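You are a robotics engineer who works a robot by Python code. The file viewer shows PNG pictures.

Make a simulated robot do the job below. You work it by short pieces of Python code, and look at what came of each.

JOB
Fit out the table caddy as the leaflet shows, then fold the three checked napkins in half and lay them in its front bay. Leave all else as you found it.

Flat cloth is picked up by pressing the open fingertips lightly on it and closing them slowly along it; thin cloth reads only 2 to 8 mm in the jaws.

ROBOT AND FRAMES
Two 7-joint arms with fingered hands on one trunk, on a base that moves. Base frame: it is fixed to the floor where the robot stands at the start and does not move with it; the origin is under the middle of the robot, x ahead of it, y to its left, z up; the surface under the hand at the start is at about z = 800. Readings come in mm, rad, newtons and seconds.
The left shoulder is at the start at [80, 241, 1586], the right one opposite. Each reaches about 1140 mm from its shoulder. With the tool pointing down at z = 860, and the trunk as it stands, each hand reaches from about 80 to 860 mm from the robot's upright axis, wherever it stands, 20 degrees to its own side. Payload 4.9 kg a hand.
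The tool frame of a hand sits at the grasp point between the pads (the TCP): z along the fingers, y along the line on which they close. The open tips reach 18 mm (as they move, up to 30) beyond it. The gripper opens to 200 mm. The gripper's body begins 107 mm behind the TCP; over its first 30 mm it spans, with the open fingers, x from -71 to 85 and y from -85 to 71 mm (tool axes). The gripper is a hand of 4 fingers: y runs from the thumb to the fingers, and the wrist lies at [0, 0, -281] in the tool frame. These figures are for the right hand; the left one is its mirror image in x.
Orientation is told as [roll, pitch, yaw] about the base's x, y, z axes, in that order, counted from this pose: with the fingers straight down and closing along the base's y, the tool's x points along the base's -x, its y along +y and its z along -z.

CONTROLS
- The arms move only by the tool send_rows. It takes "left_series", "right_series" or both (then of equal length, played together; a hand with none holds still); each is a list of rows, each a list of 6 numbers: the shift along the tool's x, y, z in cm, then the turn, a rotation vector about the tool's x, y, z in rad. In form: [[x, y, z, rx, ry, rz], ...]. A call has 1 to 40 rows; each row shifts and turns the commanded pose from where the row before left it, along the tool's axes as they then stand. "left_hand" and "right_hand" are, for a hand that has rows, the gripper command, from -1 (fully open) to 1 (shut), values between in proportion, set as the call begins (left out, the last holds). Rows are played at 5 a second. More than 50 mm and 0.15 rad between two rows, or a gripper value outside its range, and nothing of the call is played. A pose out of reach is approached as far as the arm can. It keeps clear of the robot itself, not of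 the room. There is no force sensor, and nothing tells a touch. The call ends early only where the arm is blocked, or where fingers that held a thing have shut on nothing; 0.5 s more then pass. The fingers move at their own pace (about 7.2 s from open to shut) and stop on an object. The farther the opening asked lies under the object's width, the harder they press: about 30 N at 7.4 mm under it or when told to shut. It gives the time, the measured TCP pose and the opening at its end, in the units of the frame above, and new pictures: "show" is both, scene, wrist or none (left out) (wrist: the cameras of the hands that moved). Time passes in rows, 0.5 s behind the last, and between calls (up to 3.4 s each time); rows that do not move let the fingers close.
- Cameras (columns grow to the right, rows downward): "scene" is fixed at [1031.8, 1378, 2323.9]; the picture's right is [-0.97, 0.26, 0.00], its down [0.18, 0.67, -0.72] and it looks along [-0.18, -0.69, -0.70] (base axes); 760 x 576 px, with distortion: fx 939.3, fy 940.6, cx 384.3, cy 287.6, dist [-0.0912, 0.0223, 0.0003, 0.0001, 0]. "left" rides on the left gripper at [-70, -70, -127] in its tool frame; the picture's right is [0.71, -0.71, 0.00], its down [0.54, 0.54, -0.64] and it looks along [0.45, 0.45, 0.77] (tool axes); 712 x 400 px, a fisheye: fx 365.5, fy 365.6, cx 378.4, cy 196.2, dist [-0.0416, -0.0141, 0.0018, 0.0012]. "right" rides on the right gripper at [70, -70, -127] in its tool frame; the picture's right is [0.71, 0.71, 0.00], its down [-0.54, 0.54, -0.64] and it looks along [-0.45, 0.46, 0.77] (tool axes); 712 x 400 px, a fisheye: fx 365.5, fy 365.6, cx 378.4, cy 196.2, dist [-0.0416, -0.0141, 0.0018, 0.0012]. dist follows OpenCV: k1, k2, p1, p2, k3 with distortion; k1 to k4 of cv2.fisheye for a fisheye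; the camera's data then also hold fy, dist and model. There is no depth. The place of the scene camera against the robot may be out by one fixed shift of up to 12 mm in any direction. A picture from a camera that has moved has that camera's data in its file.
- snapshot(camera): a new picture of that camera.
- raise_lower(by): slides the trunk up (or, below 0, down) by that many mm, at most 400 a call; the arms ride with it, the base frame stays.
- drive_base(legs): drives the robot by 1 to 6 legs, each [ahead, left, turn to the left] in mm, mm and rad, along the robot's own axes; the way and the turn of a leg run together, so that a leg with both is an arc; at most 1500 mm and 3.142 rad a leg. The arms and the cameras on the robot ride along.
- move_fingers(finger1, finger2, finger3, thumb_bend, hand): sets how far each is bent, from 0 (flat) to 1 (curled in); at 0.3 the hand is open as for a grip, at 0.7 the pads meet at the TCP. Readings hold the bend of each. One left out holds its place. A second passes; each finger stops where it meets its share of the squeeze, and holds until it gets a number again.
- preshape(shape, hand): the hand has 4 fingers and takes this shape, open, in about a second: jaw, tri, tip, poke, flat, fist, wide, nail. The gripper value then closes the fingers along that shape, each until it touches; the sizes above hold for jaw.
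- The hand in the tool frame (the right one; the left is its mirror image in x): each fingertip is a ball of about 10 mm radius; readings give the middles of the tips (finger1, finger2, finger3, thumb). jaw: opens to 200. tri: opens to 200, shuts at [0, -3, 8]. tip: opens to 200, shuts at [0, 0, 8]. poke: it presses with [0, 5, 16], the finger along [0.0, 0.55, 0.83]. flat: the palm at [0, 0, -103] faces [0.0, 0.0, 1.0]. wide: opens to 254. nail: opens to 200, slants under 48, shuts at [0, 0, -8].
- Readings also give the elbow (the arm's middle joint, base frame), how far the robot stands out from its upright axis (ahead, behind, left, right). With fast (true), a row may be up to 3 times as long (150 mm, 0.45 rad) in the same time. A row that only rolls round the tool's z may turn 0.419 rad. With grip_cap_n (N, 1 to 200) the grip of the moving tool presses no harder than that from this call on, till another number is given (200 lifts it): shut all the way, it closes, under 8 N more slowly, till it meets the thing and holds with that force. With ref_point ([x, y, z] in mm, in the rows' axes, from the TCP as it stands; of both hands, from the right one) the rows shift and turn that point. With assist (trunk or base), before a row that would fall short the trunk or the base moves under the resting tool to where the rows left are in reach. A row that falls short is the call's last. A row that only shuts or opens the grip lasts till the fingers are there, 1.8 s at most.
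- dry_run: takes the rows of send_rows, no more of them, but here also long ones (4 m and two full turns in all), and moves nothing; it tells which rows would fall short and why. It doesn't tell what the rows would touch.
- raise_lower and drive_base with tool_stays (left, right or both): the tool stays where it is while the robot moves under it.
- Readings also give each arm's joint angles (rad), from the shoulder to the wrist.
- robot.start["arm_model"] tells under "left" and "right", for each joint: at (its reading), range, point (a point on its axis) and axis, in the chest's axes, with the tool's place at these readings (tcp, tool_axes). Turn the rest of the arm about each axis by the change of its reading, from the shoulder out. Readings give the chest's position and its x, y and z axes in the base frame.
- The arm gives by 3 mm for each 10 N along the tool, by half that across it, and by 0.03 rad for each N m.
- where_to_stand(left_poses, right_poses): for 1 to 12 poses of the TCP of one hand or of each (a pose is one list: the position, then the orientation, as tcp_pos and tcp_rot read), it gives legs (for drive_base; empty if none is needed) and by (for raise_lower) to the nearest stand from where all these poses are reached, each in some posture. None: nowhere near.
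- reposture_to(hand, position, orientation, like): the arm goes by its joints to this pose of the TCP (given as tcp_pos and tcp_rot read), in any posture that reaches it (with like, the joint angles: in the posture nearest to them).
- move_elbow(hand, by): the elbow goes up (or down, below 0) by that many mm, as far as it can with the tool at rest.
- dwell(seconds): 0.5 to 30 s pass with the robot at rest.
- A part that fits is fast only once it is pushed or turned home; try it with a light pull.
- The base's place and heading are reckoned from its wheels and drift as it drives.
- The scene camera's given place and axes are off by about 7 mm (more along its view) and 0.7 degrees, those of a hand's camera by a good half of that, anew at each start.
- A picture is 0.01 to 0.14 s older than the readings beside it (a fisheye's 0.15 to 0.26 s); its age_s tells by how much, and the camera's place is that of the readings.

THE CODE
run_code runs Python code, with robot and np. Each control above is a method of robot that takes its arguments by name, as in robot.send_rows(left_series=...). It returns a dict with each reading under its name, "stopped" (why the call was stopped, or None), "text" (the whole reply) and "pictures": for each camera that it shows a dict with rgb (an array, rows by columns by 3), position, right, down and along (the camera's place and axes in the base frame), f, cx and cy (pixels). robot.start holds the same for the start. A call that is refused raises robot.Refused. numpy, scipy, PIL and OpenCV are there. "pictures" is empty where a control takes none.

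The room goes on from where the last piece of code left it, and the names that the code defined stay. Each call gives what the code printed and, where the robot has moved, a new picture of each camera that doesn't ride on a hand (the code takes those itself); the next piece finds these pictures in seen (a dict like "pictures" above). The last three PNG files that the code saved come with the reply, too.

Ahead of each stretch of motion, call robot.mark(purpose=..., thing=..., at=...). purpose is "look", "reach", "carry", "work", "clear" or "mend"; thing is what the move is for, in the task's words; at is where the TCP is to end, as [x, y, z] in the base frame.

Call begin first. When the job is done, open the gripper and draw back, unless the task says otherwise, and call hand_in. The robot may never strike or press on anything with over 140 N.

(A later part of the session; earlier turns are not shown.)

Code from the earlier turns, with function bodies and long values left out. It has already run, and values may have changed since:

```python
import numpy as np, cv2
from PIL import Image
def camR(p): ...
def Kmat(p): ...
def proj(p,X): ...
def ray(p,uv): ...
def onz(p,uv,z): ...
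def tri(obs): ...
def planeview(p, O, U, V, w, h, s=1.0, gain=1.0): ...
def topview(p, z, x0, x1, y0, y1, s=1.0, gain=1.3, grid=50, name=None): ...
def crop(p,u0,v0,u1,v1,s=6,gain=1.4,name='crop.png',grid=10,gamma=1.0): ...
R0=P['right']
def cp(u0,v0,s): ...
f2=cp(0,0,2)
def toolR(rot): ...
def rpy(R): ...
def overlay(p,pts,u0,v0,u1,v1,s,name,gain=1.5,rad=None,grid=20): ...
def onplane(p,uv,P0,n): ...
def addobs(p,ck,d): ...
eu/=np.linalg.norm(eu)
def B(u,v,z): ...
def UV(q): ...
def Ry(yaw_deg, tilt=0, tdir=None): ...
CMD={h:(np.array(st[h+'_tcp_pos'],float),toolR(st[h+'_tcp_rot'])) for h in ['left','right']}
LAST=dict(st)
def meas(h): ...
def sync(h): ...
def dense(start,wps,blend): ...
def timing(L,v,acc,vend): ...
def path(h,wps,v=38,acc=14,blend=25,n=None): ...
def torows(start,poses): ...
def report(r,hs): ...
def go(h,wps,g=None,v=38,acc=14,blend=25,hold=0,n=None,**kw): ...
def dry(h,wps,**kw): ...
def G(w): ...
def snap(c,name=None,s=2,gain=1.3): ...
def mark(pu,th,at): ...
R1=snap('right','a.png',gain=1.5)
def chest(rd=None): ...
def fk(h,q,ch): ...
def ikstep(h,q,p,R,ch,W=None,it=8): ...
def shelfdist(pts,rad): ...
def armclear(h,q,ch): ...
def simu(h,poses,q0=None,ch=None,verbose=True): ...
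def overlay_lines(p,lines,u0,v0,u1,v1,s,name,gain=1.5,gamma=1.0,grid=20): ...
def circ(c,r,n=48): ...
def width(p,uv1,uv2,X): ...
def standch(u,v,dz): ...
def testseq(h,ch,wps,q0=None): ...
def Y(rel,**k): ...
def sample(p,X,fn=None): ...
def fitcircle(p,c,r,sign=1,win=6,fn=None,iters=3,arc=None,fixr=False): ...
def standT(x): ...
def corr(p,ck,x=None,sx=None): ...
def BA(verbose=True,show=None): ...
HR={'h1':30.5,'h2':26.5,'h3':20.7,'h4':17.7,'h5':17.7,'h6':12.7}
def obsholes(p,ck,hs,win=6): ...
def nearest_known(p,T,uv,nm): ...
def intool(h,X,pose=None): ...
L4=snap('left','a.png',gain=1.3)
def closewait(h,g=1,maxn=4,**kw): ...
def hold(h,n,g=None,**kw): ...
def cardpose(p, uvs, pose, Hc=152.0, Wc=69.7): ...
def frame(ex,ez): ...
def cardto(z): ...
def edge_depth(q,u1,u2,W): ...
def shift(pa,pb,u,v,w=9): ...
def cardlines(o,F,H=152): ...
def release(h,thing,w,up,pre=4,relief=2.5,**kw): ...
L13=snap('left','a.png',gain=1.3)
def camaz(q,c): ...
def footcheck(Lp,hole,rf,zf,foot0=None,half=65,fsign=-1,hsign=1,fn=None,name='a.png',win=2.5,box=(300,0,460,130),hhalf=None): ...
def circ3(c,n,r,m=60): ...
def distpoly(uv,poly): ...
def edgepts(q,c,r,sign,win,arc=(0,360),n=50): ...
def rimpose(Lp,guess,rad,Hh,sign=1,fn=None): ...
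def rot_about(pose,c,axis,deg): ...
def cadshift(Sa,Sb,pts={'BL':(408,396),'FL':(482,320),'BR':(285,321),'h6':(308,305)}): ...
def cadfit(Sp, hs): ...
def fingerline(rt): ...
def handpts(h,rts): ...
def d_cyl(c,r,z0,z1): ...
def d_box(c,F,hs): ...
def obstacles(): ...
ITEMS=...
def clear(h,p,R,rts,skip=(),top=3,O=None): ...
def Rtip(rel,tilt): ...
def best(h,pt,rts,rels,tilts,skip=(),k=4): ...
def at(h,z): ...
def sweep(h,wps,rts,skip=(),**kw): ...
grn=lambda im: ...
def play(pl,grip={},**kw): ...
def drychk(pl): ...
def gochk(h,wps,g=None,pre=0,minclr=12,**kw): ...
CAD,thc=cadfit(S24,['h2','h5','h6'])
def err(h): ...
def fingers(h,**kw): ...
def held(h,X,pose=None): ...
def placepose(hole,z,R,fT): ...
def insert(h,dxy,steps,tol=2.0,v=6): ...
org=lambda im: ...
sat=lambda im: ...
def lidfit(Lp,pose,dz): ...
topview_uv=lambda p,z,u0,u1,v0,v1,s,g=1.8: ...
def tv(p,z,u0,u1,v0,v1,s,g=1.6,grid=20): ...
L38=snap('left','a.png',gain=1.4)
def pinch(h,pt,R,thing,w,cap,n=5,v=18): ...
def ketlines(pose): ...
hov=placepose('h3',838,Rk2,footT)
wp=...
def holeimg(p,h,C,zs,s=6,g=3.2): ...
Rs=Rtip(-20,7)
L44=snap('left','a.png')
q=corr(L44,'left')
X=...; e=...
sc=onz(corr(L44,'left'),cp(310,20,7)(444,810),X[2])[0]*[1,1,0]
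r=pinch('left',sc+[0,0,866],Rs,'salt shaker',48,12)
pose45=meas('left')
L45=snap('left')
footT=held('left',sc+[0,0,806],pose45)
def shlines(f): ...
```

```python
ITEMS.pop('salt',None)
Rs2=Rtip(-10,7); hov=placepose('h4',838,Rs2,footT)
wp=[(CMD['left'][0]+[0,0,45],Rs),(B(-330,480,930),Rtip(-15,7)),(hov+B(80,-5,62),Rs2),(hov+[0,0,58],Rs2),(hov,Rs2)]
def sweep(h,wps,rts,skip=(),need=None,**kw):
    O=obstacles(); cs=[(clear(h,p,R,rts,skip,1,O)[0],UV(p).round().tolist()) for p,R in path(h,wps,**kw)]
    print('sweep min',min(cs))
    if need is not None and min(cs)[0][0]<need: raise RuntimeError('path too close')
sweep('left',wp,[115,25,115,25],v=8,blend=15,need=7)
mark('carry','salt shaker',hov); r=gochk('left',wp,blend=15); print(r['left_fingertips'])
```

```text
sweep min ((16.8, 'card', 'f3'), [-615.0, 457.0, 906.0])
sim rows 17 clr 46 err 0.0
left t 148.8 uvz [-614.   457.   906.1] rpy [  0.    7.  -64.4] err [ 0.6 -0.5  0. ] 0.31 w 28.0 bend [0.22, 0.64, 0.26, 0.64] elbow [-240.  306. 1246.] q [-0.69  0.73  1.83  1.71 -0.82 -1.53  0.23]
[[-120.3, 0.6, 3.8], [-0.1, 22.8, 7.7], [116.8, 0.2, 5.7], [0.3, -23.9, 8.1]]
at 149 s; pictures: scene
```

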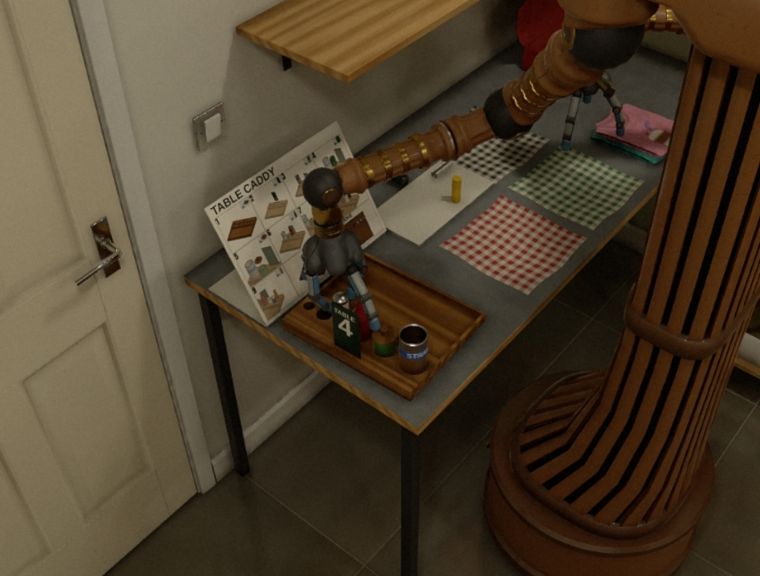

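```python
L46=snap('left','b.png',gain=1.5); S46=snap('scene'); crop(S46,290,250,450,400,6,1.9,'c.png')
p_,R_=meas('left'); f0=p_+R_@footT; print('foot by grip',UV(f0).round(1),'hole model',UV(CAD['h4']).round(1))
ch_,cf=footcheck(L46,'h4',16.7,f0[2],foot0=f0,fsign=-1,box=(310,30,440,130))
for h in ['h5','h6']:
    hc,r_,e=fitcircle(corr(L46,'left'),CAD[h],HR[h],1,4); print(h,UV(hc-CAD[h]).round(1),round(r_,1),round(e,2))
```

```text
foot by grip [-615.   455.3  838. ] hole model [-615.6  455.7  830.8]
hole [-614.9  455.4  830.8] vs model [ 0.8 -0.4  0. ] 0.01 foot [-614.7  455.3  838. ] 0.17 need [-0.2  0.1 -7.2]
h5 [ 1.1 -0.9  0. ] 17.8 0.16
h6 [ 0.9 -1.8  0. ] 12.9 0.01
at 149 s; pictures: b.png, c.png, a.png
```

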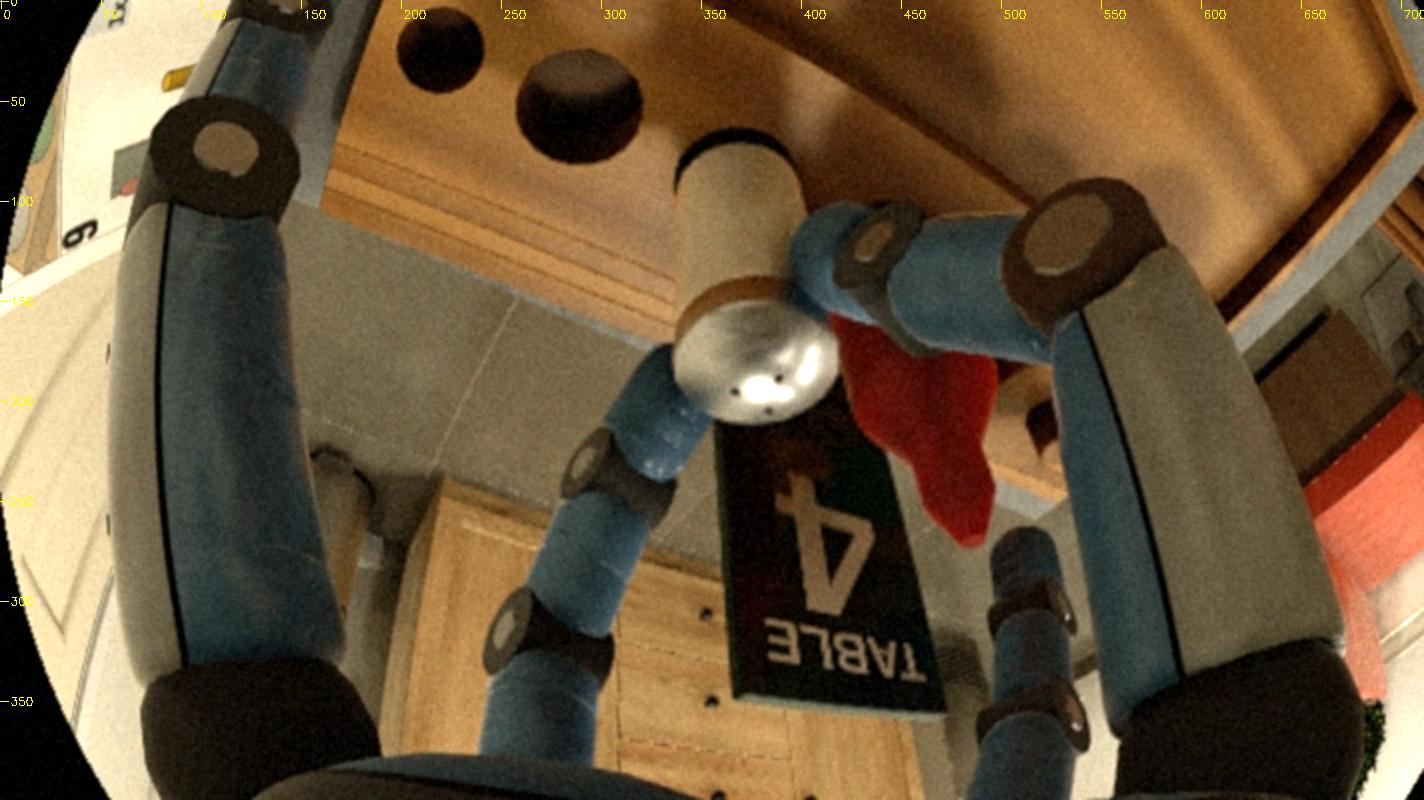

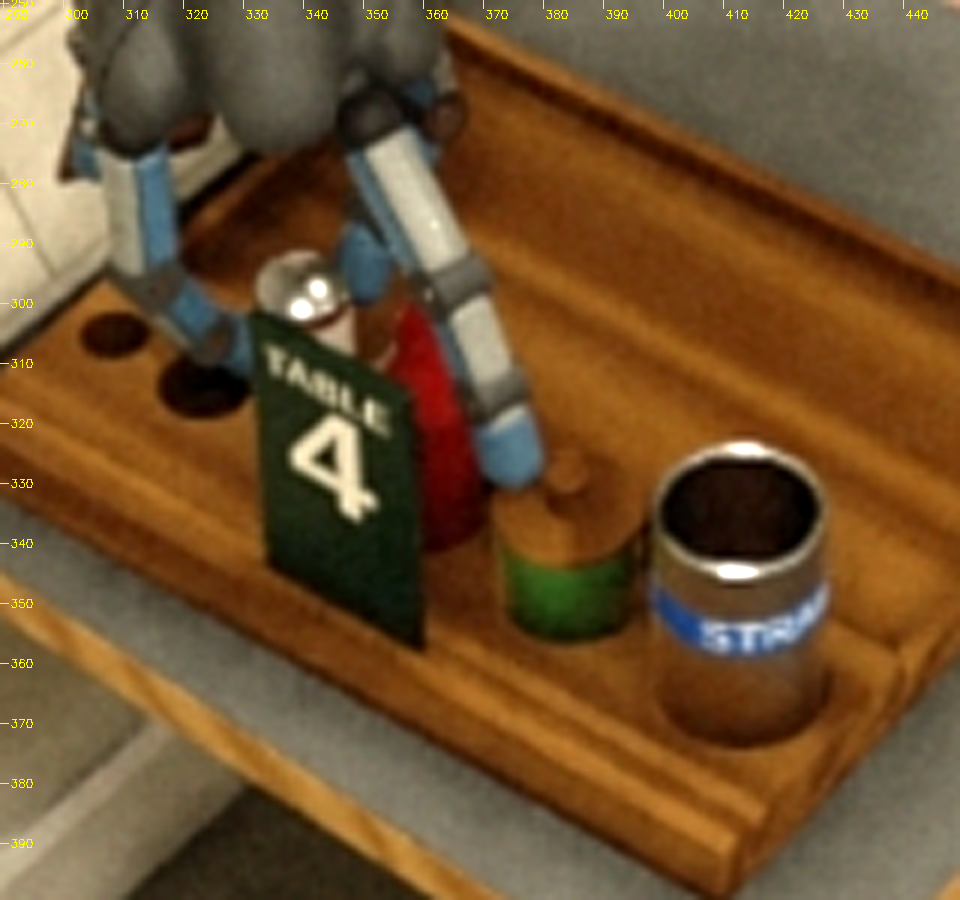

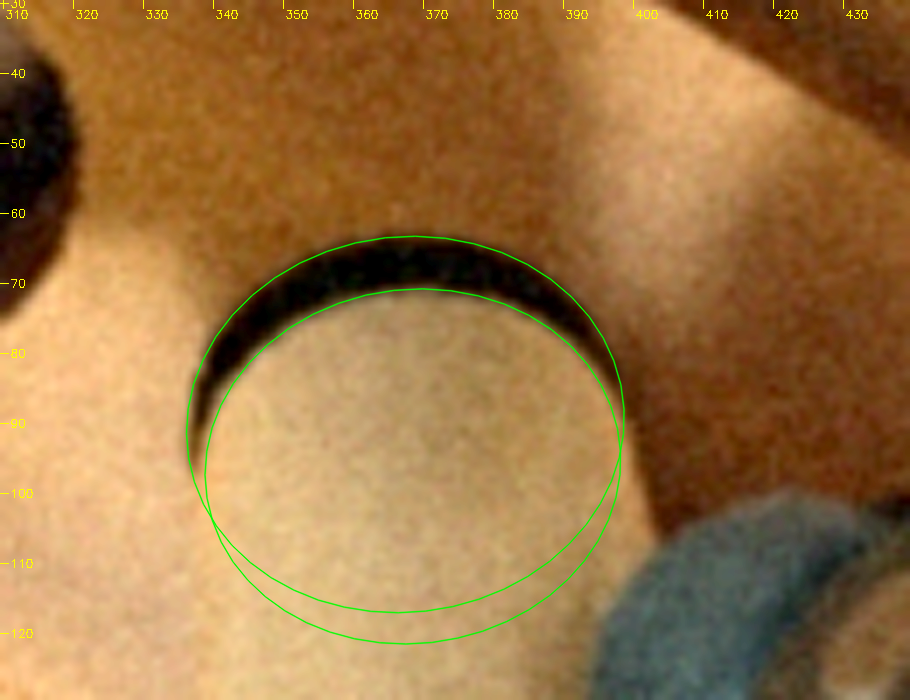

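```python
def insert(h,dxy,steps,tol=2.0,v=6,**kw):
    pc,Rc=CMD[h]; d=np.array([dxy[0],dxy[1],0]); e0=err(h)[2]; f0=np.array(LAST[h+'_fingertips'])
    for i,s in enumerate(steps):
        r=go(h,([(pc+d-[0,0,2],Rc)] if i==0 else [])+[(pc+d-[0,0,s],Rc)],v=v,blend=1,**kw)
        de=err(h)[2]-e0; print('  step',s,'dz err',round(de,1),r[h+'_fingertips'])
        if de>tol: return False
    return True
mark('carry','salt shaker',CMD['left'][0]-[0,0,30])
r=fingers('left',finger1=0.0,finger3=0.0)
ok=insert('left',B(-0.3,0.1,0),[16,30],grip_cap_n=28)
L47=snap('left','a.png',gain=1.6)
```

```text
left t 149.8 uvz [-613.9  456.8  906.7] rpy [  0.1   7.  -64.4] err [ 0.7 -0.7  0.6] 0.32 w 116.0 bend [0.17, 0.64, 0.17, 0.64] elbow [-240.  306. 1246.] q [-0.69  0.73  1.83  1.71 -0.82 -1.53  0.23]
[[-128.1, 0.3, 0.1], [-0.1, 22.8, 7.7], [129.7, -0.1, -1.8], [0.3, -23.9, 8.1]]
left t 151.1 uvz [-614.5  456.5  889.8] rpy [ -0.2   6.7 -64.5] err [ 0.5 -1.1 -0.3] 0.41 w 128.4 bend [0.0, 0.64, 0.01, 0.64] elbow [-246.  304. 1242.] q [-0.68  0.72  1.84  1.67 -0.8  -1.5   0.24]
  step 16 dz err -0.9 [[-140.0, -0.1, -10.5], [0.7, 23.1, 8.5], [139.4, 0.1, -10.1], [0.3, -23.9, 8.1]]
left t 152.0 uvz [-614.2  456.7  876. ] rpy [ -0.2   6.7 -64.5] err [ 0.8 -0.8 -0.1] 0.41 w 128.4 bend [0.0, 0.64, 0.01, 0.64] elbow [-248.  303. 1240.] q [-0.67  0.71  1.85  1.64 -0.8  -1.47  0.24]
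  step 30 dz err -0.7 [[-140.0, -0.1, -10.5], [0.7, 23.1, 8.5], [139.4, 0.1, -10.1], [0.3, -23.9, 8.1]]
at 152 s; pictures: scene, a.png
```

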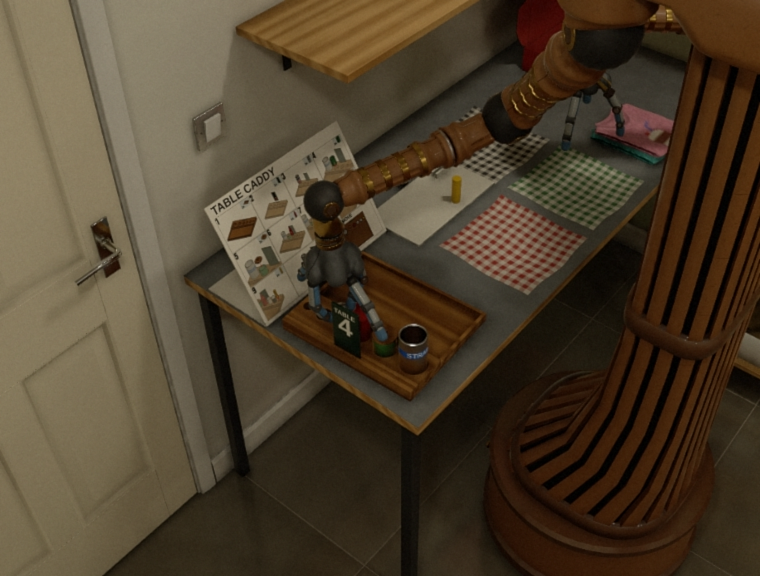

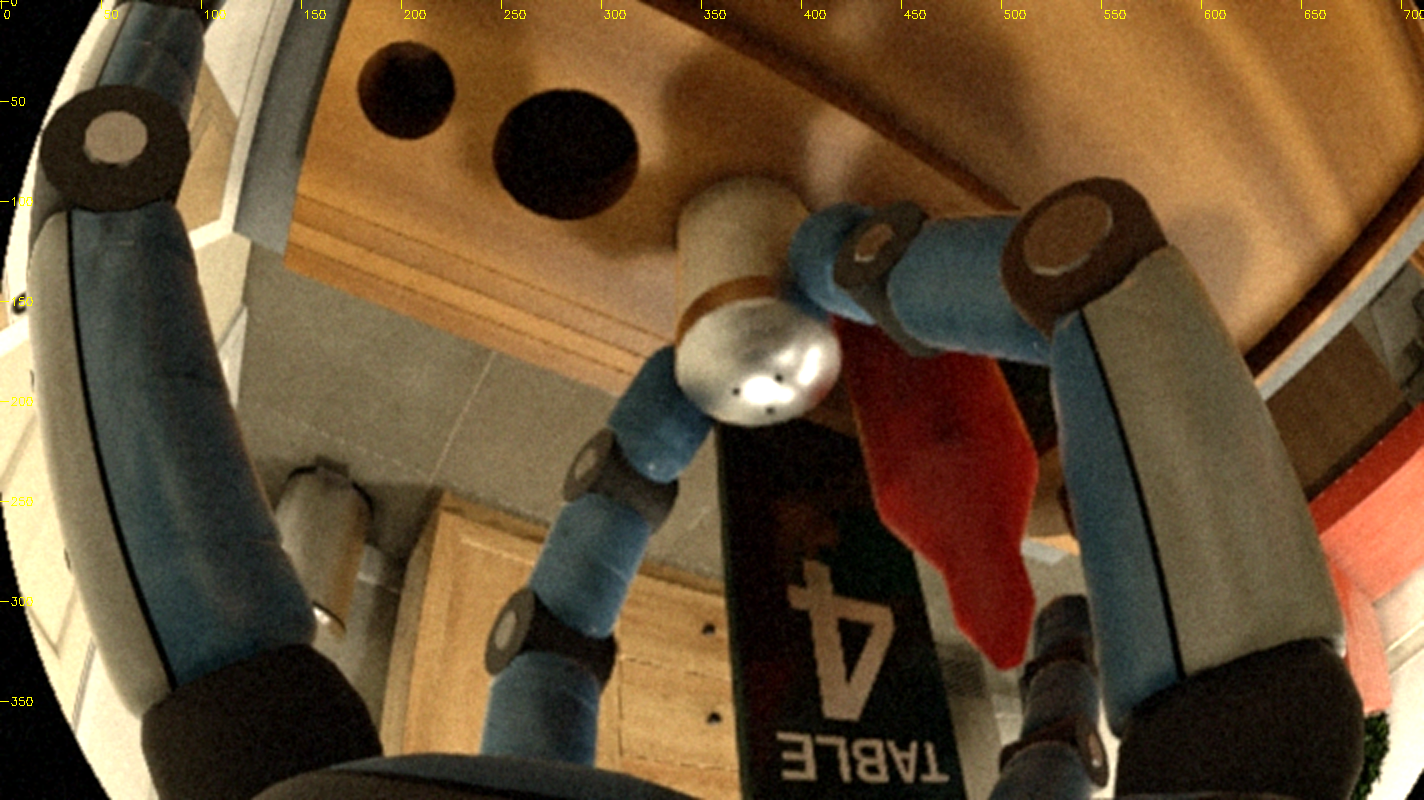

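```python
ITEMS['salt']=(CAD['h4'],17,879); ITEMS['saltdome']=(CAD['h4'],11,888)
pc,Rc=CMD['left']; w1=[(pc+[0,0,85],Rc),(pc+B(80,0,88),Rc)]
sweep('left',w1,[None,35,None,35],v=5,blend=12,skip=['salt','saltdome'],need=7)
mark('clear','salt shaker',w1[-1][0]); r=gochk('left',w1,g=G(56),pre=3,blend=12); print(r['left_fingertips'])
print('table back edge',UV(onz(corr(L38,'left'),[f2(400,540),f2(800,473),f2(1050,420)],800.3)).round())
for idle in [115,90]:
    print('pepper tip',idle); best('left',at('h5',870.5),[idle,32,idle,32],range(-90,91,5),range(-12,13,3),k=3)
print('four'); best('left',at('h5',870.5),[32]*4,range(-70,-20,5),[0],k=3)
```

```text
sweep min ((16.6, 'card', 'f3'), [-615.0, 458.0, 880.0])
sim rows 11 clr 63 err 0.0
left t 155.7 uvz [-534.7  456.   964. ] rpy [ -0.1   6.7 -64.5] err [ 0.2 -1.6 -0.1] 0.38 w 56.6 bend [0.0, 0.59, 0.0, 0.59] elbow [-168.  287. 1273.] q [-0.9   0.83  1.89  1.9  -0.88 -1.6   0.26]
[[-143.3, -0.1, -12.1], [0.2, 38.2, 7.8], [145.7, -0.7, -13.6], [-0.1, -37.6, 7.9]]
table back edge [[ 106.  879.  800.]
 [-152.  874.  800.]
 [-281.  872.  800.]]
pepper tip 115
(30, -3, [(17.7, 'ket', 'f3'), (18.7, 'salt', 'f2'), (19.0, 'leaflet', 'f1')])
(30, -6, [(17.5, 'block', 'f3'), (17.6, 'ket', 'f3'), (18.7, 'salt', 'f2')])
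(35, -6, [(16.0, 'salt', 'f2'), (19.8, 'card', 'f2'), (20.0, 'block', 'f3')])
pepper tip 90
(30, 9, [(16.9, 'ket', 'f3'), (18.7, 'salt', 'f2'), (19.6, 'block', 'f1')])
(30, 6, [(16.4, 'ket', 'f3'), (18.7, 'salt', 'f2'), (21.3, 'ket2', 'f3')])
(30, -6, [(16.3, 'ket', 'f3'), (18.7, 'salt', 'f2'), (19.9, 'block', 'f3')])
four
(-40, 0, [(6.0, 'salt', 'f3'), (10.3, 'card', 'f3'), (12.0, 'saltdome', 'f3')])
(-45, 0, [(5.6, 'salt', 'th'), (11.6, 'saltdome', 'th'), (14.6, 'card', 'f3')])
(-35, 0, [(2.4, 'salt', 'f3'), (7.3, 'card', 'f3'), (8.4, 'saltdome', 'f3')])
at 156 s; pictures: scene
```

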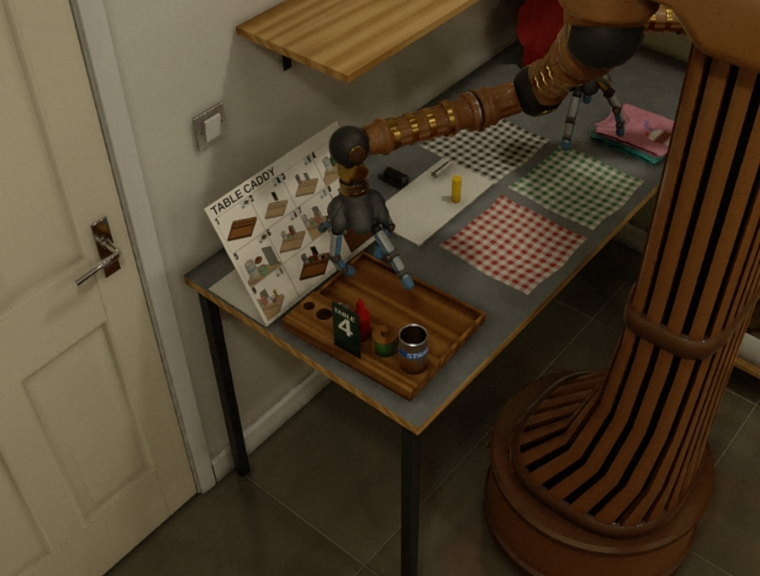

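```python
def peplines(b,ax):
    ax=ax/np.linalg.norm(ax); return [circ3b(b+ax*s,ax,r) for s,r in [(0,16.8),(61,16.8),(69,16.8),(78.5,5)]]
def circ3b(c,n,r,m=48):
    e1=np.cross(n,eu); e1/=np.linalg.norm(e1); e2=np.cross(n,e1); t=np.linspace(0,2*np.pi,m+1); return c+r*(np.cos(t)[:,None]*e1+np.sin(t)[:,None]*e2)
pb=B(-118,681.5,817.3); pax=B(0,1,0)
ims=[overlay_lines(corr(L38,'left'),peplines(pb,pax),255,50,355,180,5,None,2.6,0.8),overlay_lines(corr(L4,'left'),peplines(pb,pax),460,100,560,230,5,None,2.4,0.8),overlay_lines(corr(R1,'right'),peplines(pb,pax),235,160,335,290,5,None,2.6,0.8)]
Image.fromarray(np.hstack(ims)).save('a.png')
Rq=Y(0); hovq=B(-118,738,868)
wp=[(B(-330,470,945),Y(-5)),(B(-170,590,915),Rq),(hovq+B(-5,-25,20),Rq),(hovq,Rq)]
sweep('left',wp,[115,38,115,38],v=8,blend=15)
_=simu('left',path('left',wp))
```

```text
sweep min ((19.5, 'wall', 'f1'), [-118.0, 738.0, 868.0])
[-528.  458.  963.] [-0.91  0.83  1.89  1.89 -0.89 -1.6   0.28] 0.0 elb [-163.  286. 1275.] clr 61
[-509.  459.  962.] [-0.95  0.85  1.92  1.91 -0.88 -1.58  0.3 ] 0.0 elb [-149.  277. 1280.] clr 58
[-476.  461.  959.] [-1.03  0.88  1.96  1.93 -0.87 -1.55  0.35] 0.0 elb [-126.  262. 1288.] clr 51
[-440.  463.  955.] [-1.1   0.91  2.    1.94 -0.87 -1.51  0.41] 0.0 elb [-102.  245. 1299.] clr 55
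[-403.  466.  952.] [-1.18  0.95  2.04  1.95 -0.86 -1.47  0.47] 0.0 elb [ -80.  227. 1311.] clr 59
[-366.  468.  948.] [-1.24  0.99  2.07  1.95 -0.86 -1.42  0.54] 0.0 elb [ -60.  209. 1323.] clr 64
[-330.  474.  945.] [-1.29  1.02  2.08  1.93 -0.86 -1.37  0.61] 0.0 elb [ -45.  194. 1335.] clr 66
[-300.  493.  939.] [-1.29  1.04  2.06  1.87 -0.9  -1.33  0.7 ] 0.0 elb [ -39.  195. 1344.] clr 58
[-271.  515.  934.] [-1.28  1.06  2.04  1.79 -0.95 -1.29  0.79] 0.0 elb [ -36.  201. 1351.] clr 51
[-241.  536.  928.] [-1.27  1.07  2.01  1.7  -0.99 -1.26  0.88] 0.0 elb [ -35.  208. 1357.] clr 47
[-212.  558.  923.] [-1.24  1.08  1.98  1.61 -1.03 -1.23  0.98] 0.0 elb [ -36.  218. 1362.] clr 40
[-183.  580.  917.] [-1.21  1.09  1.96  1.5  -1.08 -1.2   1.08] 0.0 elb [ -40.  229. 1366.] clr 36
[-163.  610.  911.] [-1.15  1.09  1.92  1.37 -1.13 -1.18  1.17] 0.0 elb [ -51.  251. 1367.] clr 27
[-150.  643.  903.] [-1.07  1.08  1.87  1.22 -1.17 -1.15  1.25] 0.0 elb [ -70.  279. 1365.] clr 16
[-137.  677.  896.] [-0.97  1.07  1.82  1.05 -1.23 -1.13  1.35] 0.0 elb [ -94.  309. 1364.] clr 7
[-127.  704.  889.] [-0.87  1.07  1.77  0.87 -1.28 -1.11  1.45] 0.0 elb [-121.  337. 1363.] clr -4
[-121.  723.  880.] [-0.78  1.05  1.72  0.69 -1.32 -1.09  1.54] 0.0001 elb [-151.  361. 1360.] clr -8
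[-119.  734.  871.] [-0.69  1.04  1.68  0.55 -1.36 -1.07  1.63] 0.0001 elb [-179.  378. 1358.] clr -14
[-118.  738.  868.] [-0.65  1.04  1.66  0.47 -1.39 -1.06  1.67] 0.0 elb [-194.  387. 1357.] clr -15
at 156 s; pictures: a.png
```

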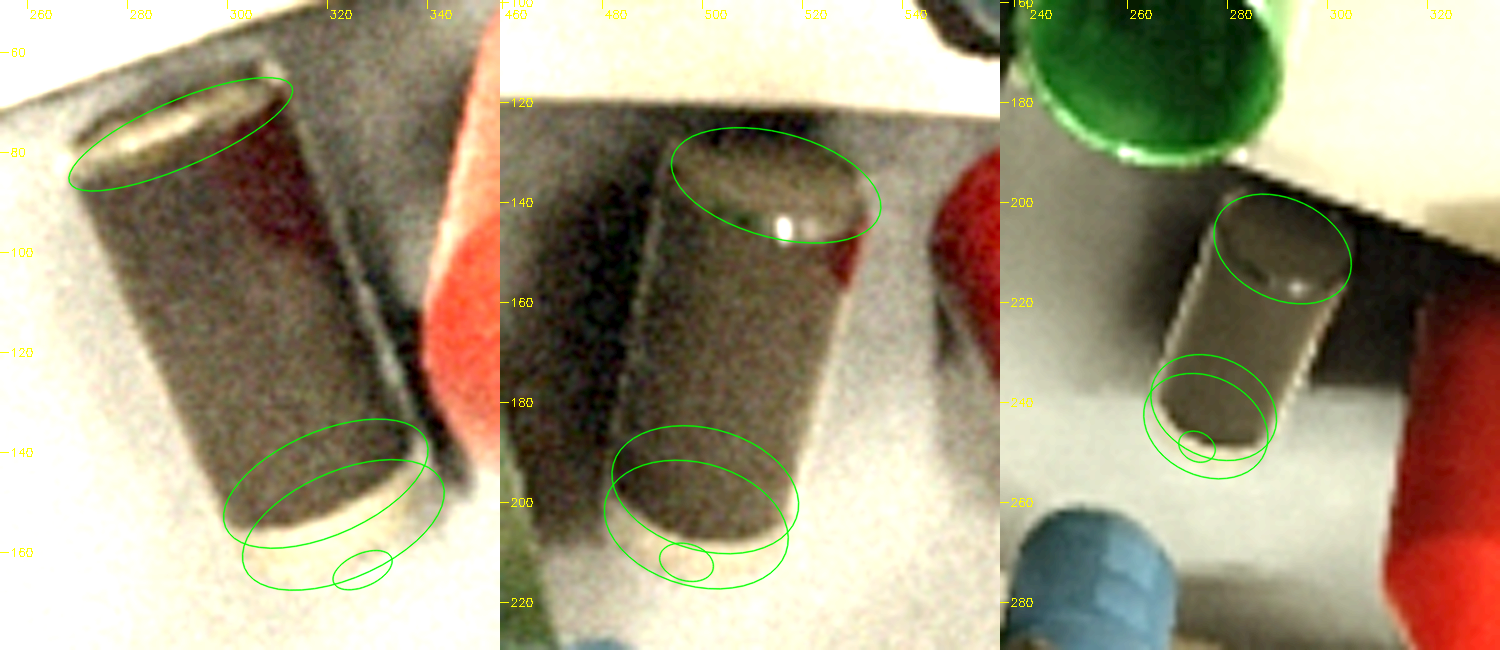

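```python
import inspect
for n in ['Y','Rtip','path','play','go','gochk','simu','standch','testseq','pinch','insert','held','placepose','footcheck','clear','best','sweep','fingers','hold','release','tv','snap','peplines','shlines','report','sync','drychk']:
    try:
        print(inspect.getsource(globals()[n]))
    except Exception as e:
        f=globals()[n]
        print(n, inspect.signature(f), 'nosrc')
S=snap('scene','scene_now')
```

```text
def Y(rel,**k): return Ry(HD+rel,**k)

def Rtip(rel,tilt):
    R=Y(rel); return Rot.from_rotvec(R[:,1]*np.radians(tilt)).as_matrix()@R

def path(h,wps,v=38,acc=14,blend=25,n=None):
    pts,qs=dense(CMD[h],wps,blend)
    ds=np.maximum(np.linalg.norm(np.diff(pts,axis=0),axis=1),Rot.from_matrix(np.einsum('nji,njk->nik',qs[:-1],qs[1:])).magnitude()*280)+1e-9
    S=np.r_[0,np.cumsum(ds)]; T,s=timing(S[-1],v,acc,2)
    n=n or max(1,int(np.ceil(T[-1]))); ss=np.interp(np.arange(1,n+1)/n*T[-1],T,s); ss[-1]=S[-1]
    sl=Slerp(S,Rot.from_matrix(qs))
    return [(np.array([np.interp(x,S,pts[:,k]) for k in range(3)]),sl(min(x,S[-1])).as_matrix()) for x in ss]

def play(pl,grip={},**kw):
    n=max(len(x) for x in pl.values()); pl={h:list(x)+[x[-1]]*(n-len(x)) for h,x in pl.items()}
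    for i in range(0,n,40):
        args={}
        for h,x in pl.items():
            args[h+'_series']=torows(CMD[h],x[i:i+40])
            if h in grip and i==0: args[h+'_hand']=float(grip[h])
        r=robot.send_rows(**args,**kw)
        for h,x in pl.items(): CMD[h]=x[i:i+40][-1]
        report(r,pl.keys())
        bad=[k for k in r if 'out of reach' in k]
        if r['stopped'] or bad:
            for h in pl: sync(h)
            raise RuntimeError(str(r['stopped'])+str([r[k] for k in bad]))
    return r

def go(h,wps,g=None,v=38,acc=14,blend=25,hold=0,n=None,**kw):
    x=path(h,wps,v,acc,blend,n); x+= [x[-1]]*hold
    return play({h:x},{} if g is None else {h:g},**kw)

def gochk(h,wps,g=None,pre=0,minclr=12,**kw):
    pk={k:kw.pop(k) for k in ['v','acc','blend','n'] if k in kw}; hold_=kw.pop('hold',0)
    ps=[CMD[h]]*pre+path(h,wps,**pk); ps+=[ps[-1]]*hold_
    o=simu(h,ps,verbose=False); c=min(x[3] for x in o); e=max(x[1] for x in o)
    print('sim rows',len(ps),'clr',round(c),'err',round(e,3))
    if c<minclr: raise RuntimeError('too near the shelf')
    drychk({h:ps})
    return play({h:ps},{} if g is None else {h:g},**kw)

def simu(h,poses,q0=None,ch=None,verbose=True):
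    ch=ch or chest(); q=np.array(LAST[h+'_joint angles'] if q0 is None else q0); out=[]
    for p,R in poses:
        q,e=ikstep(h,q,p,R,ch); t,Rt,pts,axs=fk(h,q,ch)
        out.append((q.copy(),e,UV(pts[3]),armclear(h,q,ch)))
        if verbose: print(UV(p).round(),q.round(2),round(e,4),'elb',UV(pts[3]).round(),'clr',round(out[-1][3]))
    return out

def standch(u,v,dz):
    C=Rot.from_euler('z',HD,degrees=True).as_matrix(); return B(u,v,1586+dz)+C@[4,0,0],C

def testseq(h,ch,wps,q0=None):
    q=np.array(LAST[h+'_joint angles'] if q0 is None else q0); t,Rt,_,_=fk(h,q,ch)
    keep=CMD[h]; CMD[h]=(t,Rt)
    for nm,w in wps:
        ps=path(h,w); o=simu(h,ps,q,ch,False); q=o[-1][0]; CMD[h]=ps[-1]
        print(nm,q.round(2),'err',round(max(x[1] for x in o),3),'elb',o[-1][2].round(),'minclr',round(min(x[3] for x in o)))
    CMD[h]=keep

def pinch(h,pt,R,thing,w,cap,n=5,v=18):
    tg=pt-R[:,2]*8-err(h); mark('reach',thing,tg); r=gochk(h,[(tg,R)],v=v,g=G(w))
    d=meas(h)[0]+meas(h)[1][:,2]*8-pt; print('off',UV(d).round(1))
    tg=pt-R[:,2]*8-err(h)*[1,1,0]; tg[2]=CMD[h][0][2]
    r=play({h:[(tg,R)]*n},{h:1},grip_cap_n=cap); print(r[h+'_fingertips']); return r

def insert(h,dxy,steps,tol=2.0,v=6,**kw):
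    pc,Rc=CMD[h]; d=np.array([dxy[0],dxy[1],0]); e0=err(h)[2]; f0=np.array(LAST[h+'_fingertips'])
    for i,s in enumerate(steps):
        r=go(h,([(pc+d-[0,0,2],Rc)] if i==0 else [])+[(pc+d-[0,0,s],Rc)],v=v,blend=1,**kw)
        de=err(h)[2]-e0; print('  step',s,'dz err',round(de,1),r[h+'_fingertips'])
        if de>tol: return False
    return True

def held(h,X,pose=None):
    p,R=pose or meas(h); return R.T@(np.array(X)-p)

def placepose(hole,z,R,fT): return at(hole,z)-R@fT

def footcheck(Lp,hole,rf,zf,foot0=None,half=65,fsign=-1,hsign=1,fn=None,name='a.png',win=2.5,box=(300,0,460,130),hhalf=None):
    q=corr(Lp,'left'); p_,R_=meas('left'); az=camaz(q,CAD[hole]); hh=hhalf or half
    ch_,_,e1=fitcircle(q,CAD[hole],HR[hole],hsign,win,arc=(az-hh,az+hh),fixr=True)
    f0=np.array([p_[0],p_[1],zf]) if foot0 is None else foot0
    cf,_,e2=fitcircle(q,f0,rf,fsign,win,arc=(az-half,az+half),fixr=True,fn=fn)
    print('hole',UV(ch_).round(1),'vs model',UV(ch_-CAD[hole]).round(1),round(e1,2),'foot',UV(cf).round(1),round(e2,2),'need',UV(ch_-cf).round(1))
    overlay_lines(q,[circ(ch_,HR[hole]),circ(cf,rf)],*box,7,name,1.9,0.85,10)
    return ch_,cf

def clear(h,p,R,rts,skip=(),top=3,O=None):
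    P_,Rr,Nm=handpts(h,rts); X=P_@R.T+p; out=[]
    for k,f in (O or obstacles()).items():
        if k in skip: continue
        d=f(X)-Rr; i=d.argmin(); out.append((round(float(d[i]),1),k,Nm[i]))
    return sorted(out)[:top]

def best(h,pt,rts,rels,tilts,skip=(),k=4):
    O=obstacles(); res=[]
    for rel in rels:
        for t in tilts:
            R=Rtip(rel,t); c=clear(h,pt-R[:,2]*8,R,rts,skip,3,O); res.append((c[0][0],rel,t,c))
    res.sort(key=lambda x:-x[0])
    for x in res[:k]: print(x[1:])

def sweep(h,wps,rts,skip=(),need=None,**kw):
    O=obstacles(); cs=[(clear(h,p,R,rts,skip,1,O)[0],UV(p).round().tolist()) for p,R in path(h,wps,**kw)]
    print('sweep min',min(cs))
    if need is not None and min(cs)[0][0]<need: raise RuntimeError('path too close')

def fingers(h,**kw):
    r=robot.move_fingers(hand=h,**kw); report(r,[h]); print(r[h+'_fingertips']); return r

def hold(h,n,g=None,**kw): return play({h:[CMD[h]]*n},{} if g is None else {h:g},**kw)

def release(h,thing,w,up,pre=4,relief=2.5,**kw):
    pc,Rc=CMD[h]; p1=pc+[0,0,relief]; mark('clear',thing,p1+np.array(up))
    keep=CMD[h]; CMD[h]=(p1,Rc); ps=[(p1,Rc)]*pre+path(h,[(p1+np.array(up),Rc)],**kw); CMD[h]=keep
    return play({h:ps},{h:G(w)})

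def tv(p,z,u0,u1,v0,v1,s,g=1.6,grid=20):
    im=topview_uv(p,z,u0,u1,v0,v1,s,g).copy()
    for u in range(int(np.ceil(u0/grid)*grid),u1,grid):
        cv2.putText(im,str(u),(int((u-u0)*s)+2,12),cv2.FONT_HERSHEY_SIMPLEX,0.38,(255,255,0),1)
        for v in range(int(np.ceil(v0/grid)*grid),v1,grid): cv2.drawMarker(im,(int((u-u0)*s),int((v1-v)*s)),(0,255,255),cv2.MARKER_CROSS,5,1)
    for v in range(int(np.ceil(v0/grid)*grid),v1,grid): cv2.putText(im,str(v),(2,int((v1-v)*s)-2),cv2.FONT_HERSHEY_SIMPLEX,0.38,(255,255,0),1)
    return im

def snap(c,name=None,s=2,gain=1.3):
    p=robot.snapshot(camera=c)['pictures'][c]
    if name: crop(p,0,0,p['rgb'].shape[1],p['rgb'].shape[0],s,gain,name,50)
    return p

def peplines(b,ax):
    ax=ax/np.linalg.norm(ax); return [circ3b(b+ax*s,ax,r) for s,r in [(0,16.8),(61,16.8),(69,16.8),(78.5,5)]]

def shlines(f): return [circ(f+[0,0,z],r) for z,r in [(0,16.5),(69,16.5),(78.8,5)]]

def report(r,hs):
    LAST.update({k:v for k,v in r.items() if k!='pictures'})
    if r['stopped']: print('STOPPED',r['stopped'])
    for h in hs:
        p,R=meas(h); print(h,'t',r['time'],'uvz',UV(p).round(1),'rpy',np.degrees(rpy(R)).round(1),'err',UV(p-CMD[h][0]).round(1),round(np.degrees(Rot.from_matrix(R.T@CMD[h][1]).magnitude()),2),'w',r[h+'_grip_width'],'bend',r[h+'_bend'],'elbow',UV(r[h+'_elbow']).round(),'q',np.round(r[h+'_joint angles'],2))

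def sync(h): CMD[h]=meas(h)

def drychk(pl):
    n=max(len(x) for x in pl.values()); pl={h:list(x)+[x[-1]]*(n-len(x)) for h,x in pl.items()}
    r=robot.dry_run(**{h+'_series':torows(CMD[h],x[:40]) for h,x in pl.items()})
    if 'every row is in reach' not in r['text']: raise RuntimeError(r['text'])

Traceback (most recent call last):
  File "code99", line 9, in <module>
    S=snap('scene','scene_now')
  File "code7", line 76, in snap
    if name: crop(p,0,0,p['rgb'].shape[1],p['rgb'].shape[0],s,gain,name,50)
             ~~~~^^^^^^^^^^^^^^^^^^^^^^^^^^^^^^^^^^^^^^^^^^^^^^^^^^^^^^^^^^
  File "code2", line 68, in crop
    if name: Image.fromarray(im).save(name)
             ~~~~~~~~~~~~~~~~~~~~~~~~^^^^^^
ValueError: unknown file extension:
at 156 s; pictures: none, as the robot has not moved
```

```python
S=snap('scene','s.png'); L=snap('left','l.png'); Rr=snap('right','r.png')
print(ITEMS)
```

```text
{'tin': (array([647.06893635, 136.98559127, 830.76397698]), 29.3, 919), 'must': (array([ 383.34607292, -383.43727477,  879.88474097]), 11.3, 881), 'pot': (array([692.40081459,  75.77228703, 870.        ]), 27, 875), 'potknob': (array([692.40081459,  75.77228703, 870.        ]), 8, 891), 'ket': (array([732.41631473,  26.33900335, 830.88222523]), 19.9, 895), 'ket2': (array([732.41631473,  26.33900335, 830.88222523]), 15, 905), 'nozzle': (array([732.41631473,  26.33900335, 830.88222523]), 9.3, 940), 'salt': (array([765.78614313, -16.36990603, 830.83003627]), 17, 879), 'saltdome': (array([765.78614313, -16.36990603, 830.83003627]), 11, 888)}
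at 156 s; pictures: s.png, l.png, r.png
```

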